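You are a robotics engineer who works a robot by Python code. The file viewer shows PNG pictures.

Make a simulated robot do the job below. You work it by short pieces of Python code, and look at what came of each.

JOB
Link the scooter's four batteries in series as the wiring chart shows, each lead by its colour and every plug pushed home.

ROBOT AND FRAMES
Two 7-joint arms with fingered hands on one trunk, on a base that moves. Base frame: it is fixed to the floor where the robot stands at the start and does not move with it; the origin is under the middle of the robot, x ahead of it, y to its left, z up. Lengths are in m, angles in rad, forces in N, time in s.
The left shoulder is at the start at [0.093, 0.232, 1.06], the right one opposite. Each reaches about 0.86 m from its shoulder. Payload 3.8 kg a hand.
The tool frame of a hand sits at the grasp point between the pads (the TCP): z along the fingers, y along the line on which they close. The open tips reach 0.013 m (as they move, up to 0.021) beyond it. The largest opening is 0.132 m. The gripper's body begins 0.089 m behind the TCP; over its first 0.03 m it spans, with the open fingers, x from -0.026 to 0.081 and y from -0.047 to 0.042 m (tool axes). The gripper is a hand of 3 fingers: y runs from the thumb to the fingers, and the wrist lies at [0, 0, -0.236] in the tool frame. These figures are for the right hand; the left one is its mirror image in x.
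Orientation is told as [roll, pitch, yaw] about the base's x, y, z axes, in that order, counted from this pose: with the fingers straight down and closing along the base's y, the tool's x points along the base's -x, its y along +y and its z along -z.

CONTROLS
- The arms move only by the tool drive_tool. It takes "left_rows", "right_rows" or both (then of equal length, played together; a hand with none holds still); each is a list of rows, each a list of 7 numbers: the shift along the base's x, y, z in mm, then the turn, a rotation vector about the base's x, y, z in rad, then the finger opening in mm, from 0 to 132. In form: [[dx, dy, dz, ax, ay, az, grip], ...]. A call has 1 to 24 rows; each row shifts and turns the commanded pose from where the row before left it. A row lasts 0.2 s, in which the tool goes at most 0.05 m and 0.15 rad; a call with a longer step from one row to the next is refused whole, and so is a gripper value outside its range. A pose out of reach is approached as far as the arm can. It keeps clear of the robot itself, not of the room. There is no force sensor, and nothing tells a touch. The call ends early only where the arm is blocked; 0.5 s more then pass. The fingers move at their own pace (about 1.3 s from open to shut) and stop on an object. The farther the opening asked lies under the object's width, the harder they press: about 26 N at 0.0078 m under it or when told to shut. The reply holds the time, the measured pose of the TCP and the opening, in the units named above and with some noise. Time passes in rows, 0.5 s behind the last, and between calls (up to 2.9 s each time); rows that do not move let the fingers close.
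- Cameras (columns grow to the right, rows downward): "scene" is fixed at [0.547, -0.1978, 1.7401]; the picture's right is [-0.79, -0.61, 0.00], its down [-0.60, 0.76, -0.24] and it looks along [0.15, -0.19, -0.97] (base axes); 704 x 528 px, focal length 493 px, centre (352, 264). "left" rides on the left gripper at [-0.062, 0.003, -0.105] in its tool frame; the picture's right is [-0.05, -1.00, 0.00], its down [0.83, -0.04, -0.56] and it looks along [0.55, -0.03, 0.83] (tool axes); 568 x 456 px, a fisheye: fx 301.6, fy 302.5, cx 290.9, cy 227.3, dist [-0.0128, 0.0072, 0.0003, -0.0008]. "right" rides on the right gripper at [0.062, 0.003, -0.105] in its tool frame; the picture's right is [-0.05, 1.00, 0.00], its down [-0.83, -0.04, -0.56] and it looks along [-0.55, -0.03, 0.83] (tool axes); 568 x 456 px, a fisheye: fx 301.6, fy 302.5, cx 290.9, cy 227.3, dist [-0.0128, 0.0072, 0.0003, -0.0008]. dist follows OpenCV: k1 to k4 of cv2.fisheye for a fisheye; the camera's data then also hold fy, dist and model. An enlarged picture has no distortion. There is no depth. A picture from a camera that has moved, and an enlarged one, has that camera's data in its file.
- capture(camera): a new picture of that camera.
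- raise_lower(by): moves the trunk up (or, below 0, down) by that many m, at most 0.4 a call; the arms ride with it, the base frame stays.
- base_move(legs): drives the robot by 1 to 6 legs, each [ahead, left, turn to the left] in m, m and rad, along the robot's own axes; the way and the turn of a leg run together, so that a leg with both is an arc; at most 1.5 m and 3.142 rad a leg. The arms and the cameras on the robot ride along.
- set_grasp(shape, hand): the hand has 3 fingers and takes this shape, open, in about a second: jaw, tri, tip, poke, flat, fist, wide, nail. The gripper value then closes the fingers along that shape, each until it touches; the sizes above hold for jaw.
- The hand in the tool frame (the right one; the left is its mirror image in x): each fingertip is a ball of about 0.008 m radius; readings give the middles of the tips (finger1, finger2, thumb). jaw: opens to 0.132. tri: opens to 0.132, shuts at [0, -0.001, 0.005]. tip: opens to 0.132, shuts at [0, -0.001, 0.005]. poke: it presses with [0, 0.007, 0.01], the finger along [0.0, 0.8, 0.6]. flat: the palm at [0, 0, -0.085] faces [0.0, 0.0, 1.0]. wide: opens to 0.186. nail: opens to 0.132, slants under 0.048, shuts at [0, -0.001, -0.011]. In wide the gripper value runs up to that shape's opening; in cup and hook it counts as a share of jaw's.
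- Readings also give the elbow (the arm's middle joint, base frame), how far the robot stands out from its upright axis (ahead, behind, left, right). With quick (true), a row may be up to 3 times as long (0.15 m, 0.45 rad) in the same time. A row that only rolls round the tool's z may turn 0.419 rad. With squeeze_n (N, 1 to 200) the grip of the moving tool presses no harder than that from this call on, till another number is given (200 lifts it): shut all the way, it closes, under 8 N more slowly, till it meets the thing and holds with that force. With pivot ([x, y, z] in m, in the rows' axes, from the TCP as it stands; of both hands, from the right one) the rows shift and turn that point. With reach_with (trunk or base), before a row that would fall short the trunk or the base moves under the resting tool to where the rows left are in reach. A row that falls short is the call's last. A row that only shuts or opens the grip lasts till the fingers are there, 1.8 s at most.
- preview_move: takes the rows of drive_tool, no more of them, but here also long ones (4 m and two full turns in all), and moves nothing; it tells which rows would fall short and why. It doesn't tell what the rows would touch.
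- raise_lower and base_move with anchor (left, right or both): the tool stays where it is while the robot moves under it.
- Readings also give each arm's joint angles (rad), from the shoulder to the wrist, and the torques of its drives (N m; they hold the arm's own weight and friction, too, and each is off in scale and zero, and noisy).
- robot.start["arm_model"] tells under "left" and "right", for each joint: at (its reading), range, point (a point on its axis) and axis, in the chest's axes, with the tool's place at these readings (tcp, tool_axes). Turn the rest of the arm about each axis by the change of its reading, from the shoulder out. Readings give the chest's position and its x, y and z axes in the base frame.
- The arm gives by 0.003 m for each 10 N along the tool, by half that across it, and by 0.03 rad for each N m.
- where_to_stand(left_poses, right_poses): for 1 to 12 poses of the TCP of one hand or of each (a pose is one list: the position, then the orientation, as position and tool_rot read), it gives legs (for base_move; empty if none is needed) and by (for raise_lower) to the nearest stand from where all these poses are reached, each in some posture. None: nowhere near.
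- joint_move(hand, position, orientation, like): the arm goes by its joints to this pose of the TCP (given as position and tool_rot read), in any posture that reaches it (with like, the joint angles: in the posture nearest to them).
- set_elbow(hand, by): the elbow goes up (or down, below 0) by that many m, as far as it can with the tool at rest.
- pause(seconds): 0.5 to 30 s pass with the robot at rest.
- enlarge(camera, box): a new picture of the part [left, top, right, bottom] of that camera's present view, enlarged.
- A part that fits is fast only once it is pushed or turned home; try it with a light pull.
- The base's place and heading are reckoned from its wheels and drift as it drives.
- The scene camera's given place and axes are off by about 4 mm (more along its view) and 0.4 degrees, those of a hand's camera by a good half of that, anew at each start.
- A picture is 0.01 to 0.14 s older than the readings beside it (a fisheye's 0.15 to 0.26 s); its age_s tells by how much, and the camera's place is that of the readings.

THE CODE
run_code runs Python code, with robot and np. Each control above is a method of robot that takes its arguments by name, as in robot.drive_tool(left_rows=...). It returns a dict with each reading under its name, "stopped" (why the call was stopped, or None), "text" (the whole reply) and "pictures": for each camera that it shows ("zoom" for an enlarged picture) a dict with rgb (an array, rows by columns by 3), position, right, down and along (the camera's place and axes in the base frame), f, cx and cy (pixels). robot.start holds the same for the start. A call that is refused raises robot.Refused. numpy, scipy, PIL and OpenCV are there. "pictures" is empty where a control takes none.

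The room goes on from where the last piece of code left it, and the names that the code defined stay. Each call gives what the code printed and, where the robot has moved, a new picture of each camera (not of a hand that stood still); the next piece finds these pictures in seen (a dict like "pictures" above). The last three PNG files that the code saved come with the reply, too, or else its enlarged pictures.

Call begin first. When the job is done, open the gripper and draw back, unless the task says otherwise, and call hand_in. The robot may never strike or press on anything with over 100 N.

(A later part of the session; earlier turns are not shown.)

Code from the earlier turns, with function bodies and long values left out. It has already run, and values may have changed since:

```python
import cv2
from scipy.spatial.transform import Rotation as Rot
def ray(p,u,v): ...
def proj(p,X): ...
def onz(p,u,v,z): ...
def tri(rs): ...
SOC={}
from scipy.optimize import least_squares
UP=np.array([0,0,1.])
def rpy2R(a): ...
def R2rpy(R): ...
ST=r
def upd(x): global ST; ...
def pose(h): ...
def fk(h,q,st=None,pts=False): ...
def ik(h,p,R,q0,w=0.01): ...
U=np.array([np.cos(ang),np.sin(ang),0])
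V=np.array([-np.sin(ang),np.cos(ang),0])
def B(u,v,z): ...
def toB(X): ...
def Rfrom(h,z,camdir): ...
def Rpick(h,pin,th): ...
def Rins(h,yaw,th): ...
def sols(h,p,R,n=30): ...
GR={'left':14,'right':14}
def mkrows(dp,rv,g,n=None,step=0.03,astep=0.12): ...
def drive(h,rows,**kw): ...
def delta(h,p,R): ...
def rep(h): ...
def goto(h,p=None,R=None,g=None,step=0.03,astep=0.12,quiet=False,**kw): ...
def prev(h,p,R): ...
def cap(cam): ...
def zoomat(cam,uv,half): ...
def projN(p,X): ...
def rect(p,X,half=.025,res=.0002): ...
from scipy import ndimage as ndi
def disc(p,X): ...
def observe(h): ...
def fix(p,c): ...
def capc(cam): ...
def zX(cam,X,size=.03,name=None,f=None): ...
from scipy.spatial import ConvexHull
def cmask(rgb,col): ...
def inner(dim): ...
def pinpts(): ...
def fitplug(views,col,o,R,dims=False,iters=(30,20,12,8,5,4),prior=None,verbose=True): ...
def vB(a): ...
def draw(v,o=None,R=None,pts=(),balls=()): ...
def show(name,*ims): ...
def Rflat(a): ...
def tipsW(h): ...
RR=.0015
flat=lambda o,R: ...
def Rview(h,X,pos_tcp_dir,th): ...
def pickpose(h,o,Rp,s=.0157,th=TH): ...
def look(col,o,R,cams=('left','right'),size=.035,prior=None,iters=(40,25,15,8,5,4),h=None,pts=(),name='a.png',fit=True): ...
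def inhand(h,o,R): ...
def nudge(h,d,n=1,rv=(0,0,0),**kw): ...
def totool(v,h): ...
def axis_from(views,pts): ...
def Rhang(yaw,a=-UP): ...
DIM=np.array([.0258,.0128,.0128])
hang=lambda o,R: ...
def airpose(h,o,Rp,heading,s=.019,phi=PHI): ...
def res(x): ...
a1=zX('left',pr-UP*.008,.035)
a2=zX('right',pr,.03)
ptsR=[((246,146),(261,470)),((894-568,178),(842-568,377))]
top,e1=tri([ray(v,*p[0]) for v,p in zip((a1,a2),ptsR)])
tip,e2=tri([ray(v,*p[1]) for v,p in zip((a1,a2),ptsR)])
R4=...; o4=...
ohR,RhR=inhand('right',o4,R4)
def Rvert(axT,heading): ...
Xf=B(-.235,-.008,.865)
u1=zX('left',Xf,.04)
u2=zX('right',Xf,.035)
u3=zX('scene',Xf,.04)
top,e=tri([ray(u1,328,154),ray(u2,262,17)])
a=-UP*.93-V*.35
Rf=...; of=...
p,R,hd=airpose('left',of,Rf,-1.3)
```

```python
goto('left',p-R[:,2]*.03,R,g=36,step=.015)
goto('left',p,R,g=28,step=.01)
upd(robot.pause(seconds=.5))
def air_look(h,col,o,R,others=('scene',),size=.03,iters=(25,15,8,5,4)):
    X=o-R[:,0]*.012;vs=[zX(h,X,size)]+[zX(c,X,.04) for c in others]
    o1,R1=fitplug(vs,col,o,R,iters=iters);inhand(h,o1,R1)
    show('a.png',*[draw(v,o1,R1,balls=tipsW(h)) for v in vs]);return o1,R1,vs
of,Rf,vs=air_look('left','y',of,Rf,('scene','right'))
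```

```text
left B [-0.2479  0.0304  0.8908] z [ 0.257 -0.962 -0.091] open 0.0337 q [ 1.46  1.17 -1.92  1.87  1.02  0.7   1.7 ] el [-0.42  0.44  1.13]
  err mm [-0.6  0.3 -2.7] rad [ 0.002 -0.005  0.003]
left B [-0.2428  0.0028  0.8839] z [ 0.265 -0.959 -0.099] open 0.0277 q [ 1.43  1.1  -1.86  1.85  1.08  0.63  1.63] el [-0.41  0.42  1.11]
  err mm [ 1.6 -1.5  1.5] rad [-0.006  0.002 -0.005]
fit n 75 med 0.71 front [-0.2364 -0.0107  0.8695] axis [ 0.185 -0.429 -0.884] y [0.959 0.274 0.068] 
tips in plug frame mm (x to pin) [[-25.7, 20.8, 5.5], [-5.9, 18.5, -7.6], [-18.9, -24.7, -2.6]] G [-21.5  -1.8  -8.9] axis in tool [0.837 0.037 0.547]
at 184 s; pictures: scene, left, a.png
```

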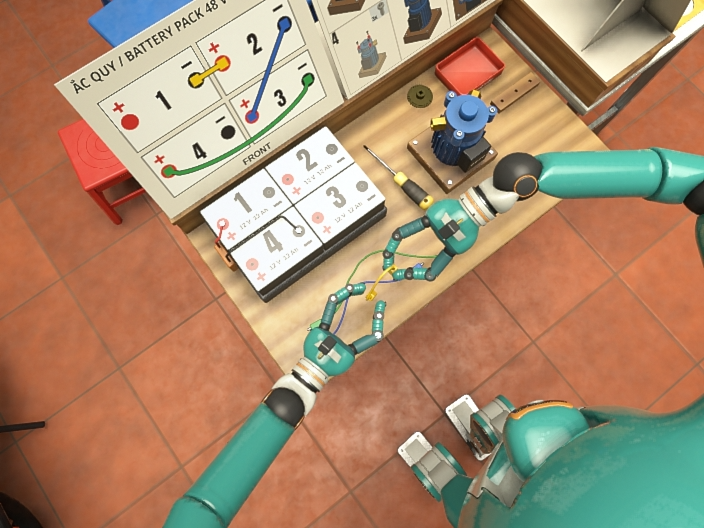

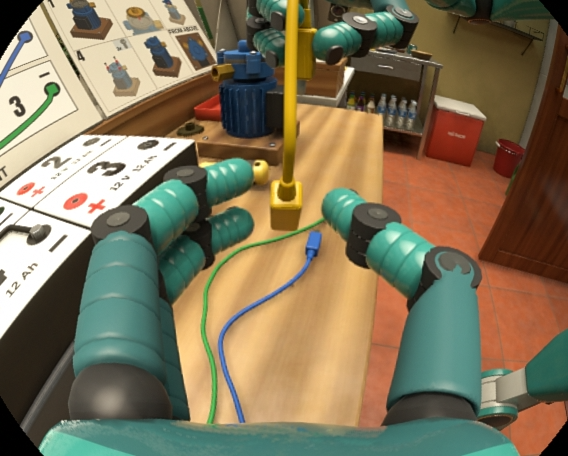

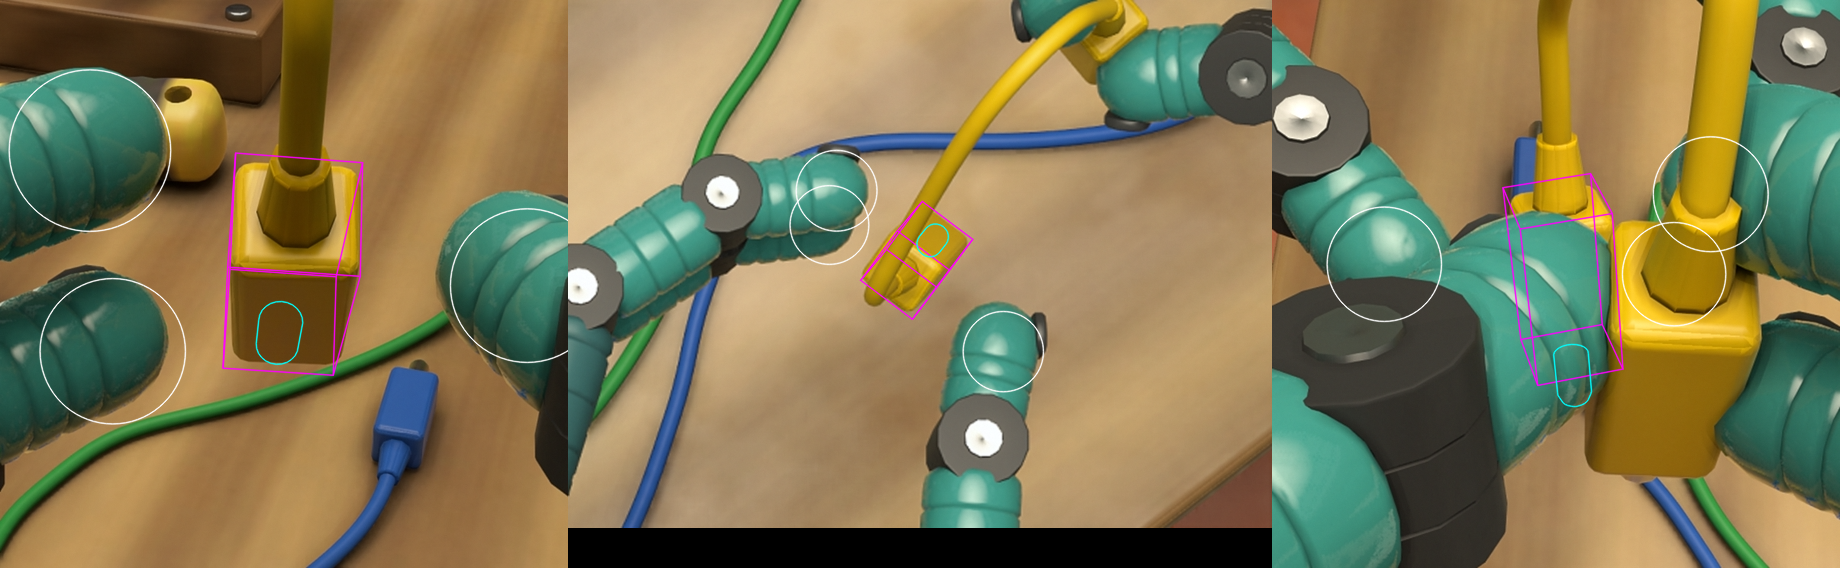

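```python
nudge('left',U*.0017-V*.0013+UP*.0014)
o1,R1=fitplug([zX('left',of-Rf[:,0]*.012,.03)],'y',of,Rf,iters=(15,8,5,4));inhand('left',o1,R1)
GR['left']=0
drive('left',[[0,0,0,0,0,0,0]],squeeze_n=5);print(ST['left_opening'],ST['left_fingertips'])
drive('left',[[0,0,0,0,0,0,0]]*3,squeeze_n=15);print(ST['left_opening'],ST['left_fingertips'])
goto('left',B(-.25,.03,.94),Rins('left',-1.2,np.radians(28)),step=.015,astep=.1)
upd(robot.pause(seconds=.5))
pl_,Rl_=pose('left')
a1=zX('right',pl_-UP*.008,.035);a2=zX('left',pl_,.03)
show('a.png',a1['rgb'],a2['rgb']);print(ST['right_opening'],ST['left_opening'])
```

```text
fit n 39 med 0.3 front [-0.2349 -0.016   0.8711] axis [ 0.226 -0.619 -0.752] y [0.955 0.294 0.044] 
tips in plug frame mm (x to pin) [[-26.2, 21.4, 9.3], [-10.0, 19.7, -8.1], [-21.3, -23.7, -1.5]] G [-25.3  -0.7  -6.4] axis in tool [0.686 0.031 0.727]
0.0085 [[-0.0112, 0.0112, 0.0047], [0.0124, 0.0114, 0.0049], [0.0002, -0.0141, 0.0037]]
0.0035 [[-0.0116, 0.0033, 0.0029], [0.0123, 0.0087, 0.0046], [-0.0007, -0.006, 0.0015]]
left B [-0.2499  0.0303  0.9401] z [ 0.314 -0.826 -0.468] open 0.0029 q [ 1.51  1.37 -1.58  2.19  1.49 -0.07  1.45] el [-0.45  0.47  1.18]
  err mm [-0.2 -0.3 -0.1] rad [0.002 0.002 0.008]
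0.0062 0.0029
at 189 s; pictures: scene, left, a.png
```

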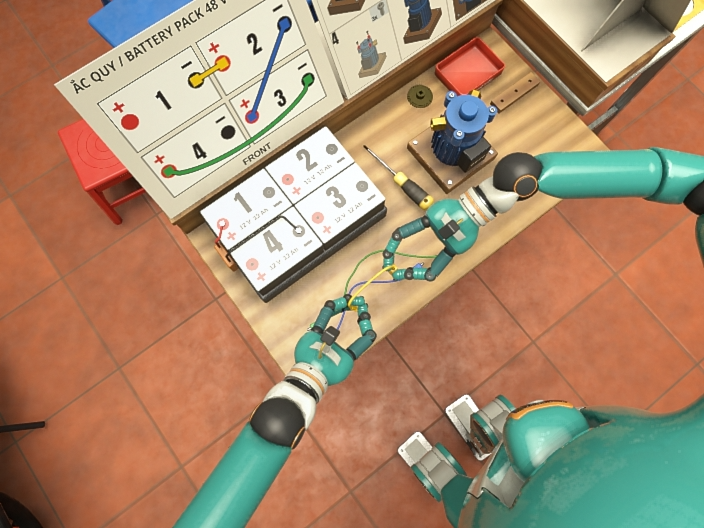

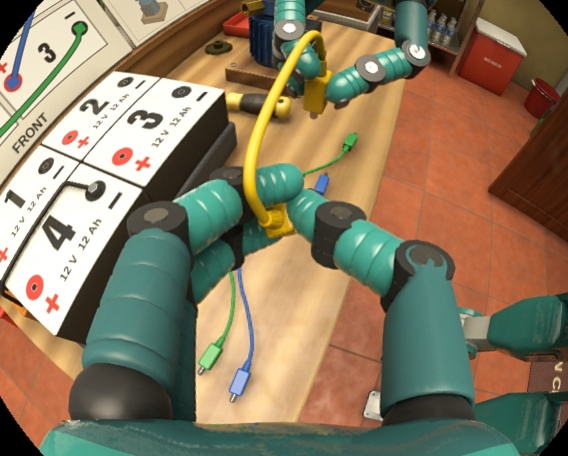

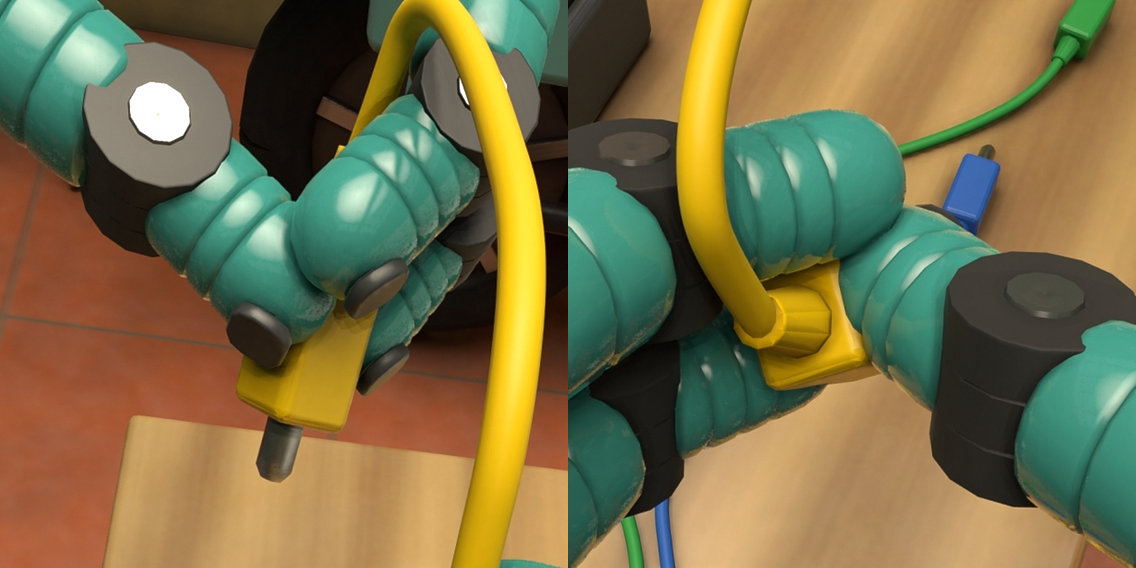

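```python
goto('left',B(-.24,-.002,.872),Rins('left',-1.3,np.radians(50)),step=.012,astep=.1)
GR['left']=44
drive('left',[[0,0,0,0,0,0,44]],squeeze_n=200)
goto('left',B(-.25,.05,.87),Rins('left',-1.3,np.radians(30)),step=.015)
goto('left',B(-.285,.03,.85),Rins('left',-.5,np.radians(5)),step=.02)
upd(robot.pause(seconds=2))
Xf=B(-.238,-.005,.87)
u0=zX('left',Xf,.04)
goto('left',B(-.235,.055,.85),Rins('left',-1.6,np.radians(5)),step=.02)
upd(robot.pause(seconds=.5))
u1=zX('left',Xf,.04);u3=zX('scene',Xf,.04)
show('a.png',draw(u0,pts=[Xf]),draw(u1,pts=[Xf]),draw(u3,pts=[Xf]));print(ST['right_opening'])
```

```text
left B [-0.2396 -0.0015  0.8718] z [ 0.176 -0.616 -0.768] open 0.0029 q [ 1.62  1.09 -1.59  2.01  1.44 -0.51  1.57] el [-0.38  0.4   1.17]
  err mm [-0.5 -0.3  0.2] rad [-0.003  0.002 -0.005]
left B [-0.2487  0.0499  0.8692] z [ 0.232 -0.836 -0.498] open 0.0426 q [ 1.09  1.27 -1.22  2.01  2.08 -0.3   0.62] el [-0.47  0.47  1.09]
  err mm [-1.2  0.4  0.8] rad [ 0.003  0.    -0.   ]
left B [-0.2873  0.0293  0.8494] z [ 0.872 -0.483 -0.085] open 0.0426 q [ 0.99  0.92 -1.71  2.23  2.14  1.26  0.32] el [-0.45  0.41  0.99]
  err mm [2.4 0.1 0.6] rad [ 0.004 -0.     0.005]
left B [-0.2333  0.0551  0.8515] z [-0.029 -0.996 -0.083] open 0.0426 q [ 1.53  0.97 -2.1   1.4   0.69  1.12  2.08] el [-0.38  0.39  1.12]
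  err mm [-1.7  0.3 -1.5] rad [ 0.004 -0.003 -0.001]
0.0062
at 201 s; pictures: scene, left, a.png
```

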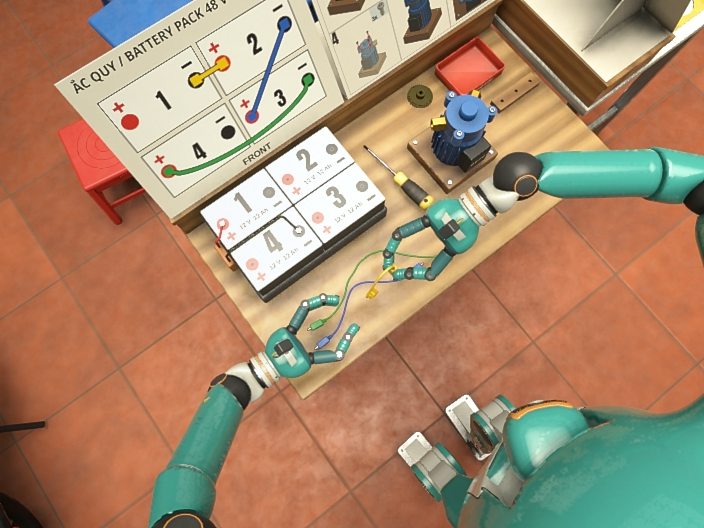

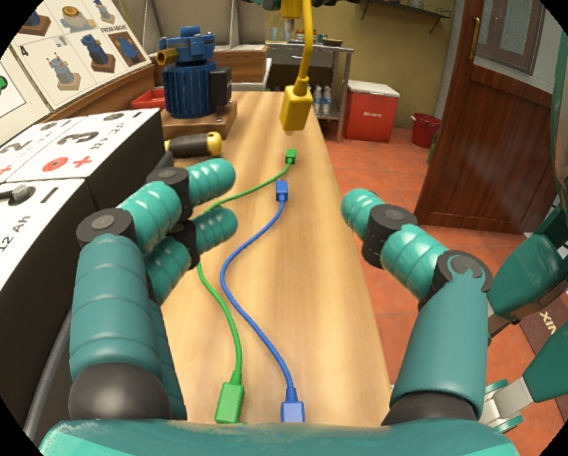

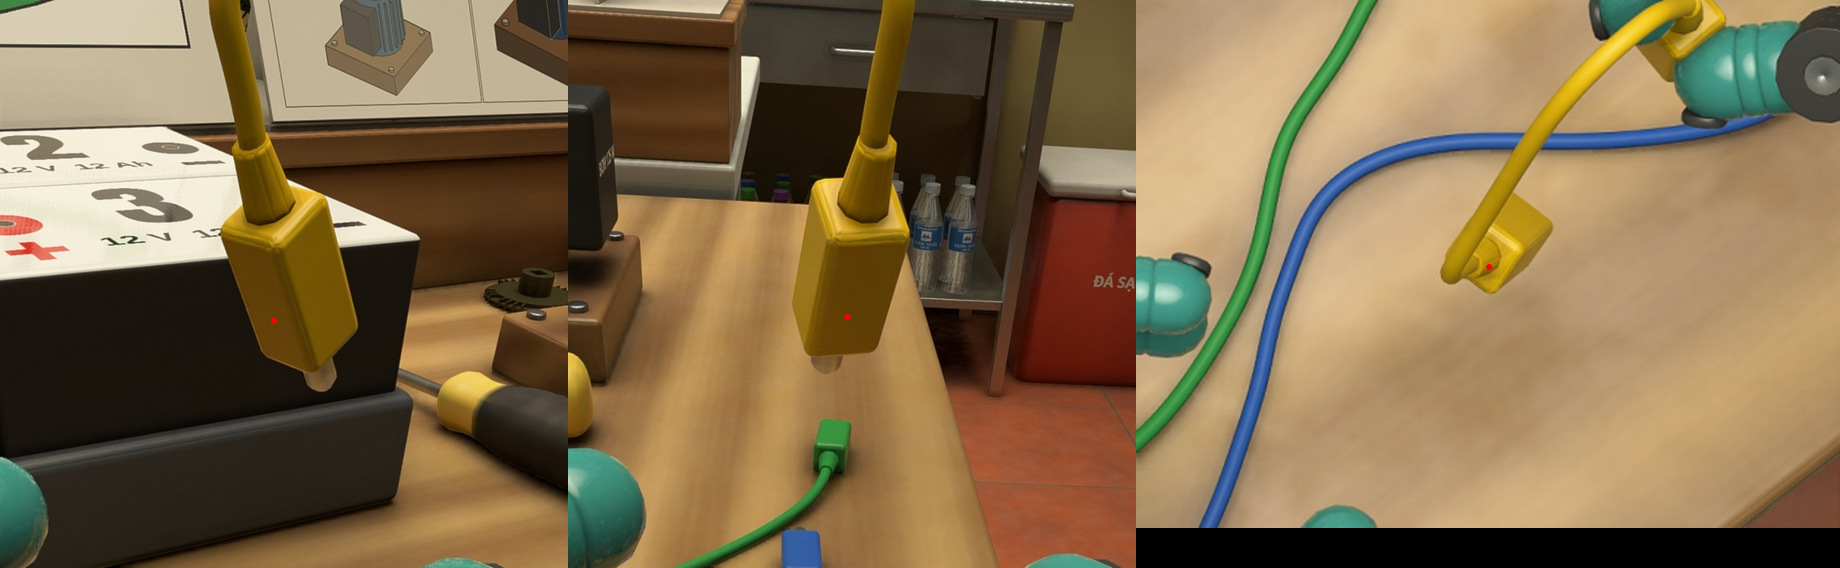

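```python
def fitplug(views,col,o,R,iters=(30,20,12,8,5,4),prior=None,verbose=True,slack=.001):
    M=[cmask(v['rgb'],col) for v in views];I=inner(DIM);nv=len(views);off=np.zeros((nv,2))
    sc=[v['f']/((o-v['position'])@v['along']) for v in views]
    for rngpx in iters:
        data=[]
        for k,(v,(m,fg)) in enumerate(zip(views,M)):
            uv=projN(v,o+I@R.T);hv=ConvexHull(uv).vertices;cen=uv.mean(0);rp=RR*sc[k]
            for a,b in zip(hv,np.roll(hv,-1)):
                e=uv[b]-uv[a];Ln=np.linalg.norm(e)
                if Ln<8: continue
                n=np.array([e[1],-e[0]])/Ln
                if n@(uv[a]-cen)<0:n=-n
                for t in np.linspace(.05,.95,max(3,int(Ln/6))):
                    Pm=I[a]*(1-t)+I[b]*t
                    p0=projN(v,o+R@Pm)+n*rp+off[k]*sc[k];ss=np.arange(-rngpx-3,rngpx+3.1,.5)
                    pp=p0+ss[:,None]*n-.5
                    val=ndi.map_coordinates(m.astype(np.float32),[pp[:,1],pp[:,0]],order=1,cval=np.nan)
                    fv=ndi.map_coordinates(fg.astype(np.float32),[pp[:,1],pp[:,0]],order=1)
                    c=[i for i in range(6,len(ss)-7) if val[i]>=.5 and val[i+1]<.5 and val[i-5:i].mean()>.7 and val[i+2:i+7].mean()<.3]
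                    if not c: continue
                    i=min(c,key=lambda i:abs(ss[i]))
                    if fv[i:i+14].max()>.5: continue
                    data.append((k,Pm,n,p0+n*(ss[i]+.25)))
        K=np.array([d[0] for d in data]);PM=np.array([d[1] for d in data]);N=np.array([d[2] for d in data]);E=np.array([d[3] for d in data]);fs=max(1.5,rngpx/5)
        def res(x):
            R2=R@Rot.from_rotvec(x[3:6]).as_matrix();o2=o+x[:3];P=o2+PM@R2.T;of_=np.r_[0,0,x[6:]].reshape(-1,2);out=np.zeros(len(K))
            for k,v in enumerate(views):
                i=K==k
                if i.any(): out[i]=((projN(v,P[i])+of_[k]*sc[k]-E[i])*N[i]).sum(1)+RR*sc[k]
            out=np.sign(out)*fs*np.sqrt(np.log1p((out/fs)**2))*.5
            return np.r_[out,x[:3]/.006,x[3:6]/.2,x[6:]/slack,prior(o2,R2) if prior else []]
        s=least_squares(res,np.r_[np.zeros(6),off[1:].ravel()],x_scale=[.001]*3+[.03]*3+[.001]*(2*nv-2))
        o=o+s.x[:3];R=R@Rot.from_rotvec(s.x[3:6]).as_matrix();off[1:]=s.x[6:].reshape(-1,2)
    if verbose: print('fit n',np.bincount(K),'med',(2*np.median(abs(s.fun[:len(data)]))).round(2),'front',toB(o),'axis',vB(R[:,0]),'y',vB(R[:,1]),'off',(off[1:]*1000).round(1).tolist())
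    return o,R
def init2(views,pts,yaw=.3):
    top,e1=tri([ray(v,*p[0]) for v,p in zip(views,pts)]);tip,e2=tri([ray(v,*p[1]) for v,p in zip(views,pts)])
    a=(tip-top)/np.linalg.norm(tip-top);print('init',e1,e2,round(np.linalg.norm(tip-top),4),vB(a));return tip-a*.0088,Rhang(yaw,a)
of,Rf=init2([u0,u1],[((252,146),(322,386)),((876-568,146),(826-568,368))])
of,Rf=fitplug([u1,u0,u3],'y',of,Rf,iters=(15,10,8,5,4))
show('a.png',*[draw(v,of,Rf) for v in(u0,u1,u3)])
```

```text
init [0.0002, 0.0002] [0.0001, 0.0001] 0.044 [ 0.101 -0.456 -0.884]
fit n [41 42 34] med 0.7 front [-0.2362 -0.0149  0.8649] axis [ 0.118 -0.47  -0.875] y [ 0.967  0.256 -0.007] off [[-0.9, 0.5], [-1.1, -1.4]]
at 201 s; pictures: a.png
```

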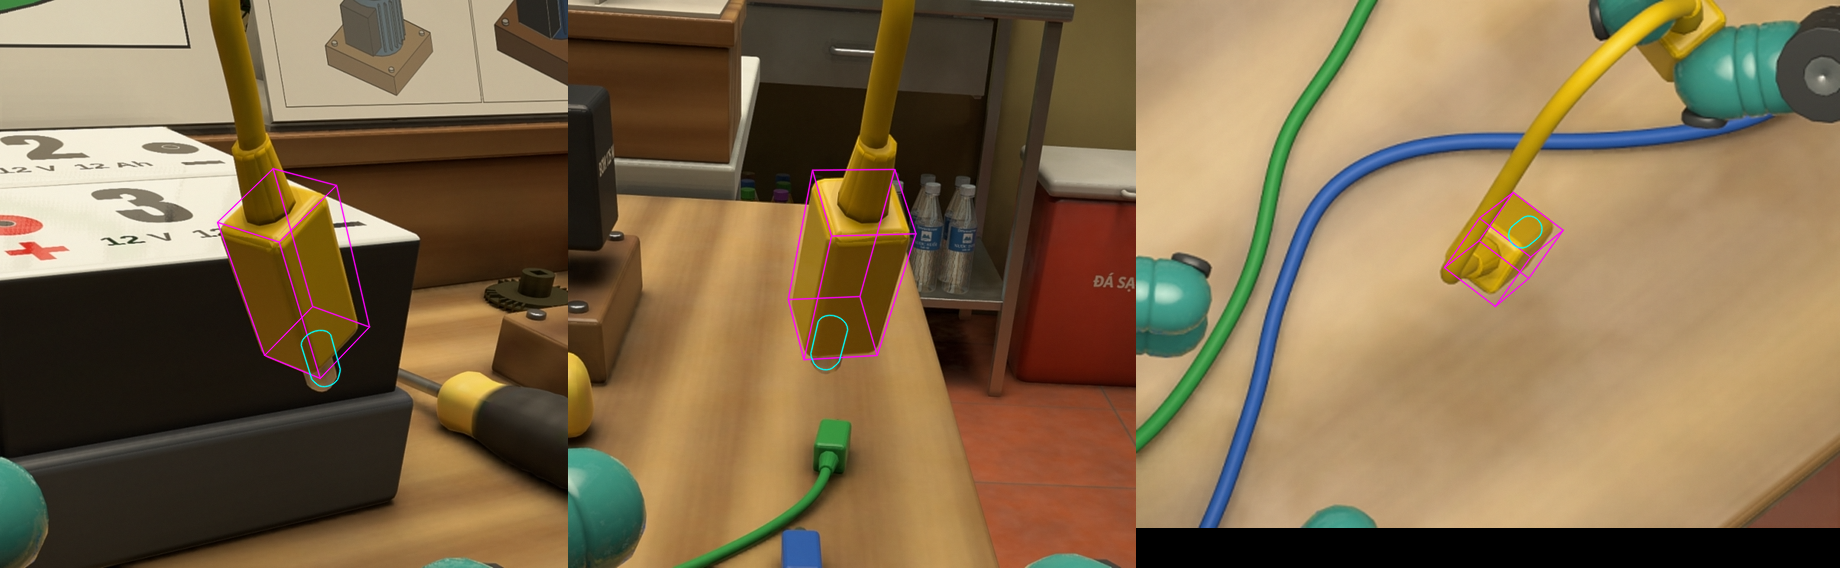

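```python
DIM=np.array([.0252,.0124,.0124]);PHI=np.radians(22)
of,Rf=fitplug([u1,u0,u3],'y',of,Rf,iters=(8,5,4))
p,R,hd=airpose('left',of,Rf,-1.3,s=.018,phi=PHI);print(toB(p),vB(R[:,2]))
goto('left',p-R[:,2]*.025,R,g=34,step=.015)
goto('left',p,R,g=28,step=.01)
upd(robot.pause(seconds=.5))
keep=lambda R0_,s=.03:(lambda o,R:list((R[:,0]-R0_[:,0])/s))
X=of-Rf[:,0]*.012;vs=[zX('left',X,.03),zX('scene',X,.04)]
o1,R1=fitplug(vs+[u0],'y',of,Rf,iters=(20,12,8,5,4));inhand('left',o1,R1)
show('a.png',*[draw(v,o1,R1,balls=tipsW('left')) for v in vs])
```

```text
fit n [43 39 32] med 0.56 front [-0.2359 -0.0146  0.8658] axis [ 0.112 -0.487 -0.866] y [ 0.973  0.23  -0.004] off [[-0.1, 0.9], [-0.5, -1.3]]
[-0.2389 -0.0016  0.8808] [ 0.228 -0.964  0.139]
left B [-0.2454  0.0212  0.8772] z [ 0.228 -0.964  0.133] open 0.0331 q [ 1.34  1.01 -1.91  1.64  0.99  1.01  1.72] el [-0.4   0.41  1.08]
  err mm [1.1 1.  0.2] rad [-0.005  0.004 -0.   ]
left B [-0.2403 -0.0011  0.8809] z [ 0.225 -0.964  0.14 ] open 0.0274 q [ 1.34  0.96 -1.88  1.63  1.02  0.97  1.71] el [-0.39  0.4   1.07]
  err mm [ 1.2 -0.9 -0.1] rad [ 0.001 -0.003  0.004]
fit n [29 33 39] med 0.45 front [-0.2348 -0.0147  0.8655] axis [ 0.102 -0.484 -0.869] y [ 0.969  0.245 -0.023] off [[0.1, -0.4], [0.5, 1.0]]
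tips in plug frame mm (x to pin) [[-29.4, 19.5, 5.9], [-7.6, 20.7, -3.7], [-19.3, -24.8, -0.9]] G [-21.7  -2.2  -8.3] axis in tool [ 0.929 -0.006  0.369]
at 204 s; pictures: scene, left, a.png
```

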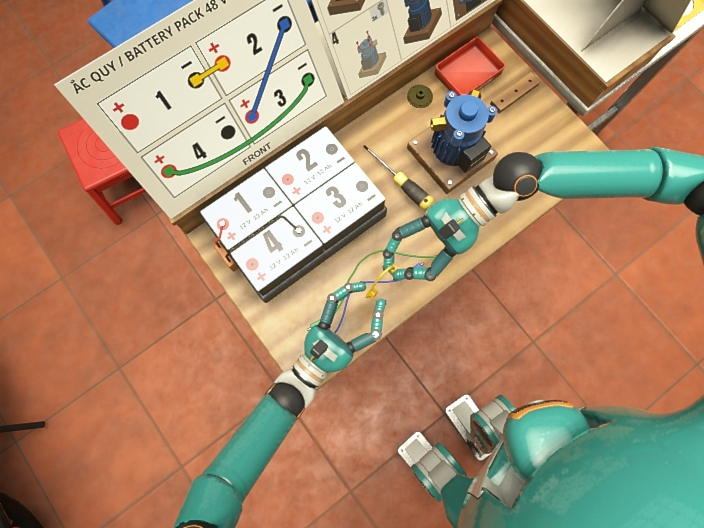

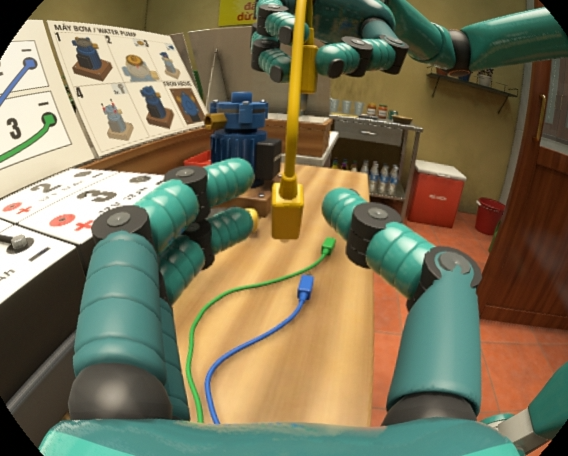

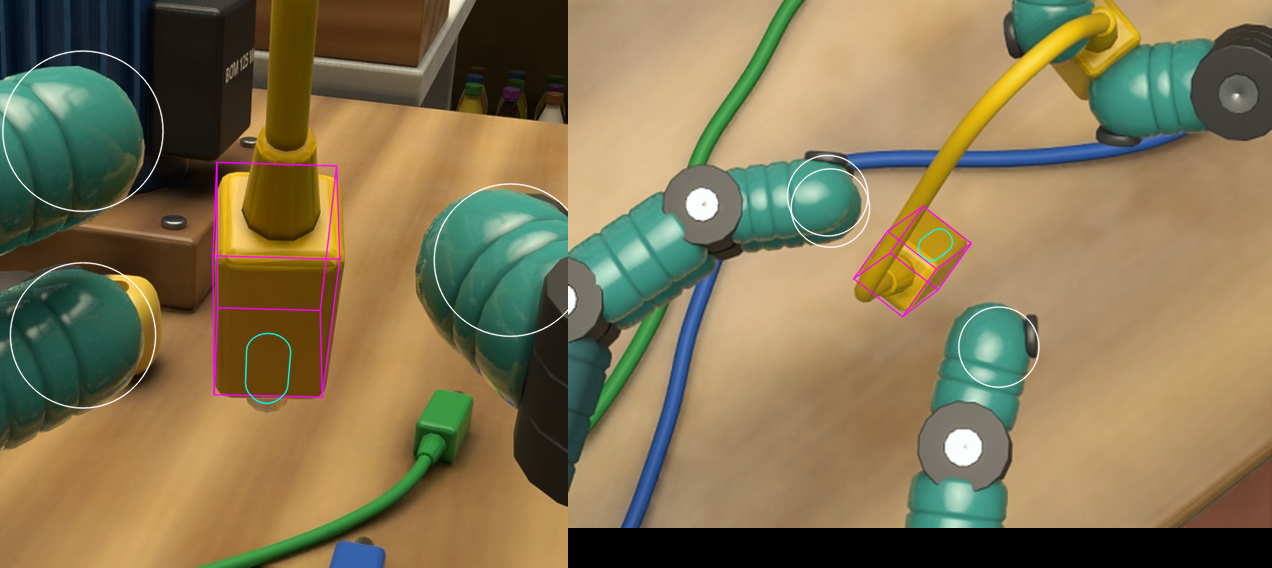

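```python
nudge('left',-R1[:,2]*.0009+R1[:,0]*.0008)
GR['left']=0
drive('left',[[0,0,0,0,0,0,0]],squeeze_n=5);print(ST['left_opening'],ST['left_fingertips'])
drive('left',[[0,0,0,0,0,0,0]]*3,squeeze_n=12);print(ST['left_opening'],ST['left_fingertips'])
goto('left',B(-.25,.03,.94),Rins('left',-1.2,np.radians(20)),step=.015,astep=.1)
upd(robot.pause(seconds=.5))
pl_,Rl_=pose('left')
a1=zX('right',pl_-UP*.008,.035);a2=zX('left',pl_,.03)
show('a.png',a1['rgb'],a2['rgb']);print(ST['right_opening'],ST['left_opening'])
```

```text
0.0063 [[-0.012, 0.0102, 0.006], [0.0123, 0.0114, 0.0053], [-0.0002, -0.0142, 0.0036]]
0.0059 [[-0.0117, 0.0091, 0.0054], [0.0123, 0.0114, 0.0053], [0.0003, -0.0127, 0.0039]]
left B [-0.2488  0.0297  0.9407] z [ 0.34  -0.875 -0.344] open 0.0059 q [ 1.6   1.35 -1.81  2.16  1.43  0.21  1.48] el [-0.44  0.46  1.19]
  err mm [-1.1  0.6 -0.7] rad [-0.001 -0.004 -0.001]
0.0062 0.0059
at 209 s; pictures: scene, left, a.png
```

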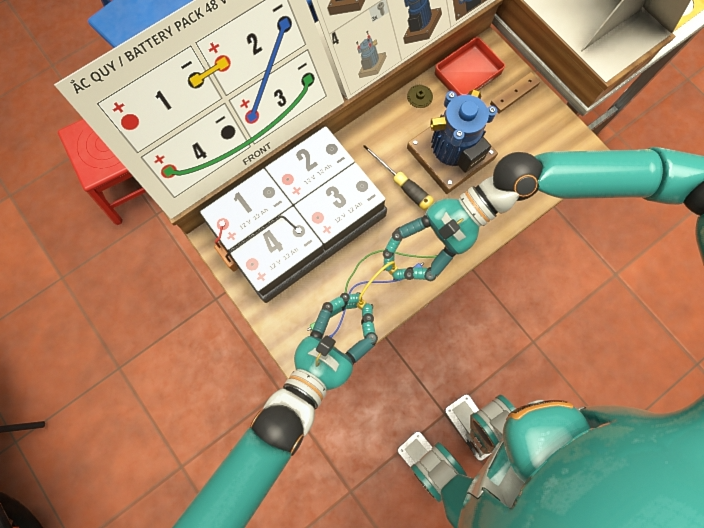

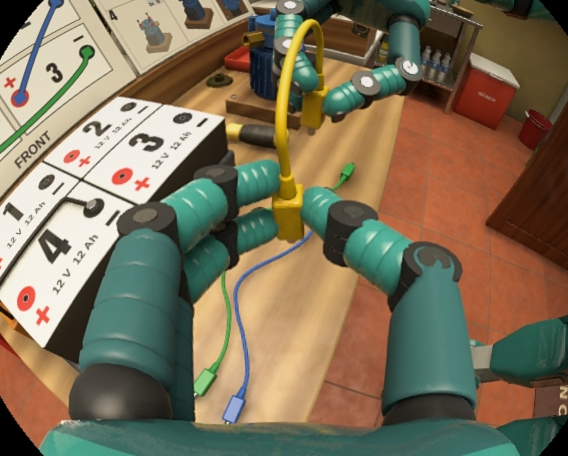

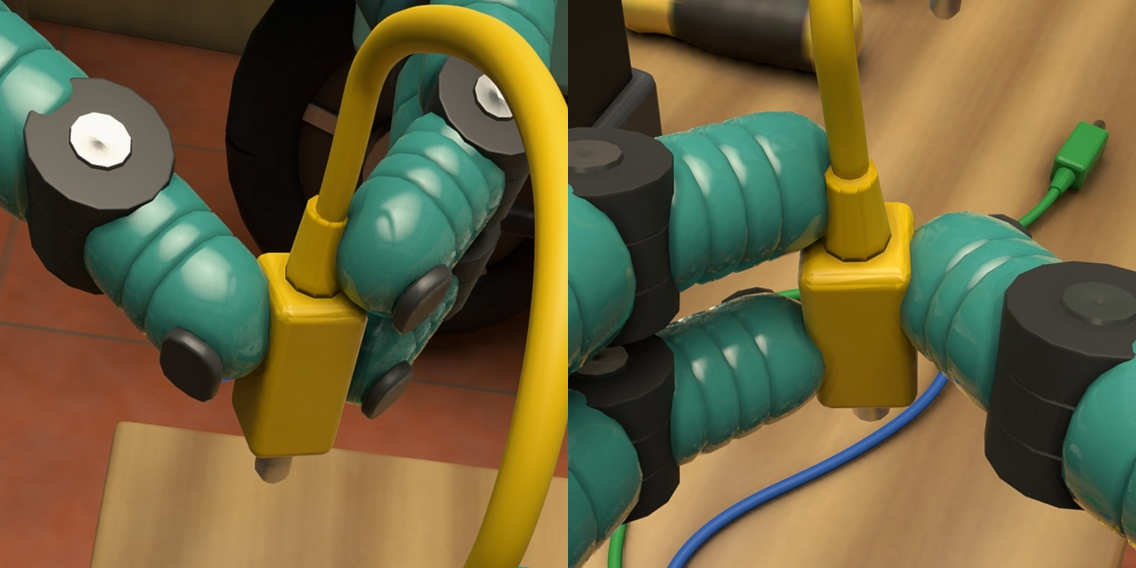

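```python
o5,R5=init2([a1,a2],[((327,210),(271,476)),((852-568,178),(872-568,412))],yaw=.37)
t5=o5+R5[:,0]*.0088;a5=R5[:,0].copy()
o5,R5=fitplug([a2,a1],'y',o5,R5,iters=(12,8,5,4),prior=lambda o,R:list((o+R[:,0]*.0088-t5)/.001)+list((R[:,0]-a5)/.03))
ohL,RhL=inhand('left',o5,R5)
HOLD={'left':(ohL,RhL),'right':(ohR,RhR)}
show('a.png',draw(a1,o5,R5,balls=tipsW('left')),draw(a2,o5,R5,balls=tipsW('left')))
def inspose(h,X,heading,height):
    oh,Rh=HOLD[h];R=Rvert(Rh[:,0],heading);return X+UP*height-R@oh,R
for h,k,hdg in(('left','1-',-.8),('right','2+',.9)):
    p,R=inspose(h,SOC[k],hdg,0);print(h,toB(p),vB(R[:,2]),vB(R[:,1]))
    q,e=ik(h,p,R,np.array(ST[h+'_joint angles']));print(q,e)
    prev(h,p+UP*.06,R)
```

```text
init [0.0002, 0.0002] [0.0001, 0.0001] 0.0445 [-0.095 -0.047 -0.994]
fit n [36 32] med 0.33 front [-0.2493  0.0228  0.9176] axis [-0.103 -0.046 -0.994] y [ 0.928  0.355 -0.113] off [[-0.5, -0.3]]
tips in plug frame mm (x to pin) [[-33.4, 8.4, 3.5], [-11.3, 13.1, -4.9], [-20.3, -12.1, -1.9]] G [-24.5   0.1  -8.7] axis in tool [ 0.932 -0.11   0.345]
left [0.0458 0.028  0.8625] [ 0.654 -0.673 -0.345] [0.74  0.663 0.11 ]
[ 1.6521  0.6604 -1.9915  0.9548  1.2615  0.3847  2.0612] 0.0006811922701852884
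every row is in reach
left fingertips at the last pose, as now bent (base frame): [[0.91, -0.386, 0.932], [0.91, -0.378, 0.91], [0.889, -0.391, 0.919]]
right [ 0.0456 -0.0238  0.8595] [ 0.553  0.697 -0.456] [ 0.827 -0.523  0.205]
[ 1.35    0.4286 -0.9095  0.7252  1.9152 -0.5037  0.3737] 0.0004238118576203564
every row is in reach
right fingertips at the last pose, as now bent (base frame): [[0.9, -0.432, 0.93], [0.896, -0.444, 0.91], [0.882, -0.423, 0.916]]
at 209 s; pictures: scene, a.png
```

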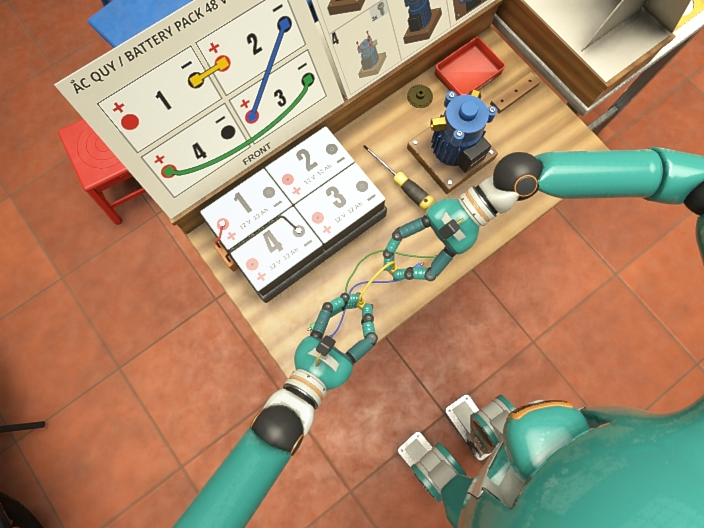

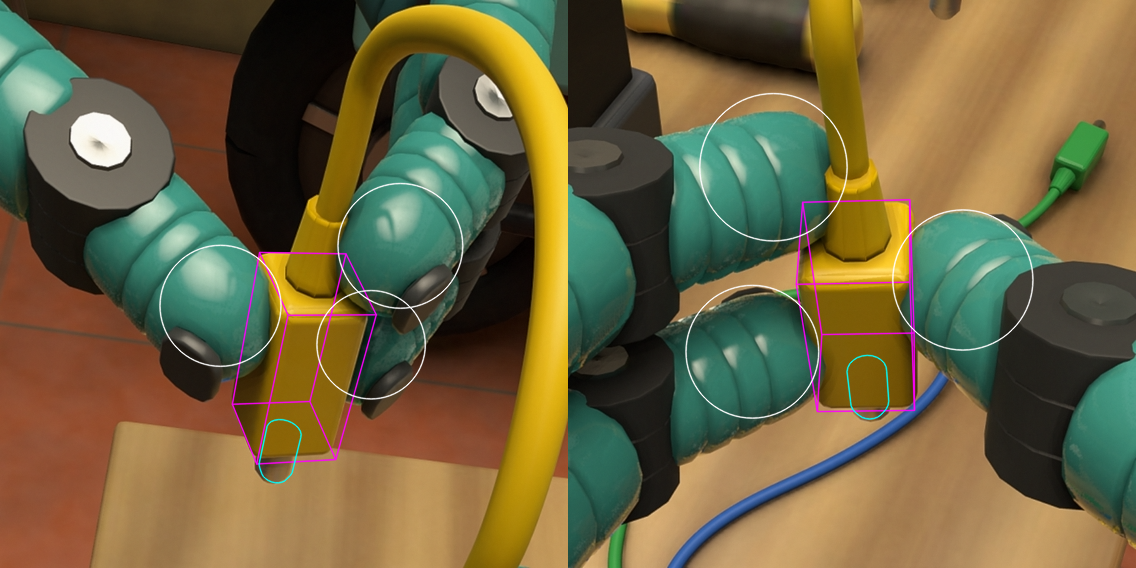

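```python
def goto2(pl,Rl,pr,Rr,step=.025,astep=.1):
    dl,rl=delta('left',pl,Rl);dr,rr=delta('right',pr,Rr)
    n=int(np.ceil(max(1,np.linalg.norm(dl)/step,np.linalg.norm(dr)/step,np.linalg.norm(rl)/astep,np.linalg.norm(rr)/astep)))
    L=mkrows(dl,rl,GR['left'],n=n);Rw=mkrows(dr,rr,GR['right'],n=n)
    for i in range(0,n,24):
        r=upd(robot.drive_tool(left_rows=L[i:i+24],right_rows=Rw[i:i+24]))
        if r['stopped']: print('STOPPED',r['stopped']);break
    for h,p,R in(('left',pl,Rl),('right',pr,Rr)):
        rep(h);dp,rv=delta(h,p,R);print('  err',(dp*1000).round(1),rv.round(3))
def held(h):
    p,R=pose(h);oh,Rh=HOLD[h];return p+R@oh,R@Rh
pl,Rl=inspose('left',B(.04,.068,.8392),-1.0,.06);pr,Rr=inspose('right',SOC['2+'],.9,.06)
goto2(pl,Rl,pr,Rr)
pl,Rl=inspose('left',B(.04,.068,.8392),-1.0,.035);pr,Rr=inspose('right',SOC['2+'],.9,.017)
goto2(pl,Rl,pr,Rr,step=.01)
upd(robot.pause(seconds=.5))
X=SOC['2+']+UP*.012
w1=zX('right',X,.03);w2=zX('left',X,.035);w3=zX('scene',X,.04)
show('a.png',*[draw(v,*held('right'),pts=[SOC['2+']]) for v in(w1,w2,w3)])
```

```text
left B [0.0349 0.0734 0.9208] z [ 0.51  -0.787 -0.346] open 0.0058 q [ 1.78  0.75 -2.21  0.91  0.95  0.7   2.45] el [-0.34  0.31  1.16]
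  err [ 2.4 -1.   1.8] [-0.003  0.003 -0.003]
right B [ 0.0472 -0.0218  0.922 ] z [ 0.555  0.696 -0.456] open 0.0061 q [ 1.42  0.53 -0.96  0.9   1.77 -0.51  0.66] el [-0.35 -0.33  1.06]
  err [-2.  -1.5 -2.5] [0.003 0.002 0.001]
left B [0.0396 0.0727 0.9004] z [ 0.509 -0.789 -0.345] open 0.0058 q [ 1.73  0.7  -2.2   0.81  0.94  0.73  2.46] el [-0.33  0.29  1.14]
  err [-2.   0.8 -2.8] [-0.001  0.002 -0.001]
right B [ 0.0445 -0.0226  0.874 ] z [ 0.557  0.694 -0.456] open 0.0061 q [ 1.34  0.46 -0.89  0.8   1.81 -0.51  0.49] el [-0.36 -0.31  1.03]
  err [ 0.8 -1.5  2.5] [0.003 0.002 0.003]
at 214 s; pictures: scene, right, left, a.png
```

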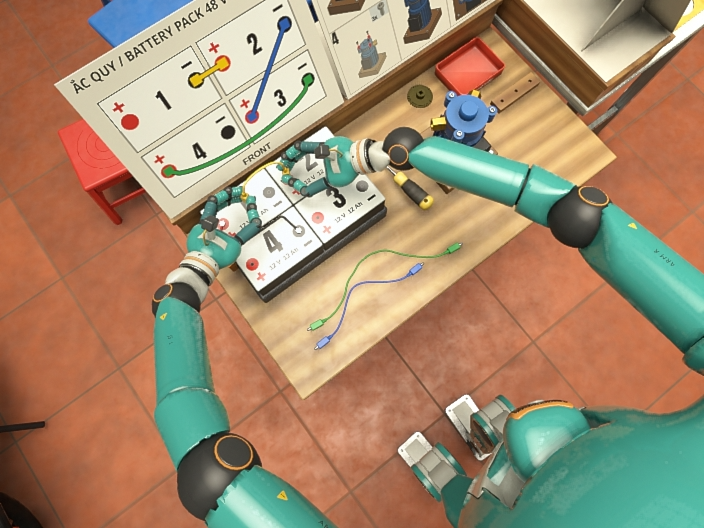

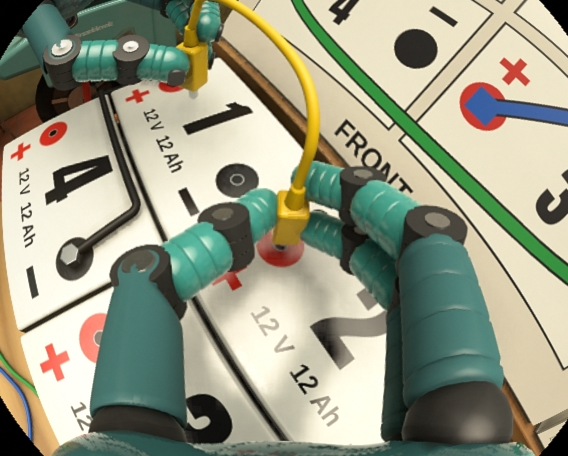

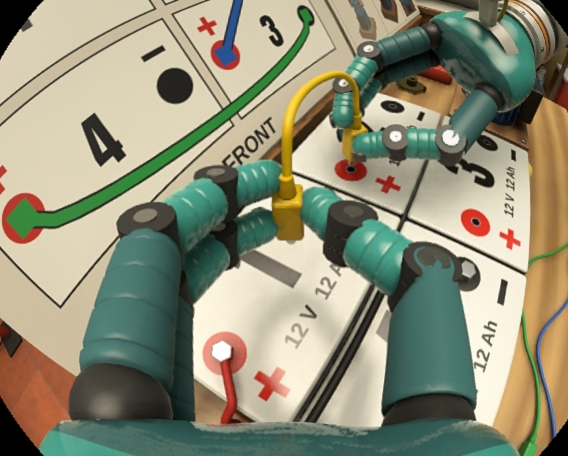

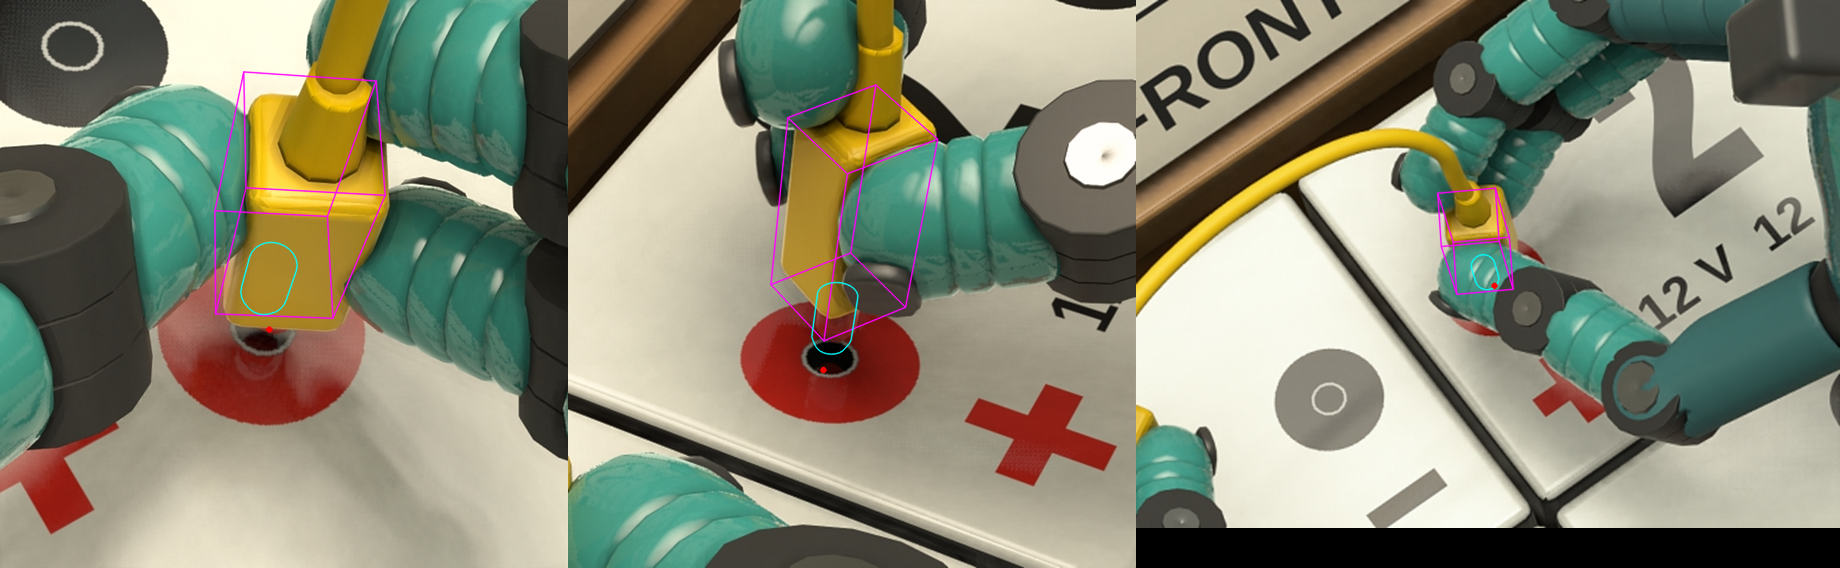

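```python
def holefit(v,X,rad=.0122):
    c=np.zeros(2);g=cv2.GaussianBlur(np.ascontiguousarray(v['rgb']).astype(np.float32),(0,0),1.)
    th=np.linspace(0,2*np.pi,120,endpoint=False);D=np.cos(th)[:,None]*U+np.sin(th)[:,None]*V
    for w in(.004,.002,.001):
        rr=rad+np.arange(-w-.001,w+.00101,.0001);P=X+c[0]*U+c[1]*V+rr[None,:,None]*D[:,None,:];uv=projN(v,P)-.5
        S=np.stack([ndi.map_coordinates(g[...,k],[uv[...,1],uv[...,0]],order=1,cval=np.nan) for k in range(3)],-1)
        pts=[]
        for i in range(len(th)):
            s=S[i]
            if np.isnan(s).any(): continue
            d=s[4:,1]-s[:-4,1];d[:6]=0;d[-6:]=0;j=int(np.argmax(d))+2
            if d[j-2]<18: continue
            o_=s[j+5:j+8].mean(0);i_=s[max(j-7,0):j-4].mean(0)
            if (o_.max()-o_.min())>.28*o_.max(): continue
            if i_[1]>i_[0]*1.15+6 or i_[2]>i_[0]*1.2+10: continue
            pts.append(c+rr[j]*np.array([np.cos(th[i]),np.sin(th[i])]))
        pts=np.array(pts)
        if len(pts)<12: return None,len(pts)
        s=least_squares(lambda x:(np.linalg.norm(pts-x[:2],axis=1)-rad)*1000,c,loss='cauchy',f_scale=.15 if w<.003 else .5,x_scale=.001);c=s.x
    return X+c[0]*U+c[1]*V,int((abs(s.fun)<.3).sum())
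def anchor(v,X,pix=None):
    if pix is None:
        Xo,n=holefit(v,X)
        if Xo is None: print('no hole',n);return v
        print('hole seen off by',((toB(Xo)-toB(X))*1000).round(1)[:2],'n',n);pix=proj(v,Xo)
    o,d=ray(v,*pix);w=dict(v);e=(X-o)-d*((X-o)@d);w['position']=o+e;return w
SY=.68
def cmask(rgb,col):
    hsv=cv2.cvtColor(cv2.GaussianBlur(np.ascontiguousarray(rgb).astype(np.uint8),(3,3),0),cv2.COLOR_RGB2HSV).astype(float);H=hsv[...,0]*2;S=hsv[...,1]/255;Vv=hsv[...,2]
    m={'y':(H>38)&(H<60)&(S>SY),'b':(H>205)&(H<245)&(S>.25),'g':(H>90)&(H<146)&(S>.3)}[col]
    fing=((H>150)&(H<195)&(S>.25))
    return ndi.binary_closing(m,iterations=1),fing
SY=.42
def measure(h,k,col,vs,pts=None):
    X=SOC[k];vs=[anchor(v,X) for v in vs];o,R=held(h)
    pri=None
    if pts:
        def pri(o,R):
            out=[]
            for v,p in zip(vs,pts):
                if p is None: continue
                for s_,uv in((-.0355,p[0]),(.0083,p[1])):
                    if uv is not None: out+=list((projN(v,o+R[:,0]*s_)-np.array(uv))/2.)
            return out
    o,R=fitplug(vs,col,o,R,iters=(20,12,8,5,4),prior=pri,slack=.0002)
    tip=o+R[:,0]*.0088;print('tip-hole mm',(vB((tip-X)*1000)).round(1),'front-hole',vB((o-X)*1000).round(1),'axis',vB(R[:,0]))
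    inhand(h,o,R)
    show('a.png',*[draw(v,o,R,pts=[X]) for v in vs]);return o,R,tip
o,R,tip=measure('right','2+','y',[w1,w2,w3],[((339,97),None),((313,48),(273,339)),((1469-1136,199),None)])
```

```text
hole seen off by [-0.5  0.7] n 63
hole seen off by [ 0.1 -2.2] n 101
hole seen off by [ 0. -0.] n 35
fit n [25 28 11] med 1.19 front [ 0.0492 -0.0219  0.8515] axis [ 0.015  0.002 -1.   ] y [ 0.822 -0.57   0.011] off [[-0.1, -0.6], [-0.1, 0.0]]
tip-hole mm [ 0.  -0.5  3.5] front-hole [-0.1 -0.5 12.3] axis [ 0.015  0.002 -1.   ]
tips in plug frame mm (x to pin) [[-32.6, 4.3, -7.0], [-12.6, 10.6, 4.0], [-19.0, -13.5, -0.6]] G [-24.3  -3.6   5.7] axis in tool [-0.864 -0.196  0.463]
at 214 s; pictures: a.png
```

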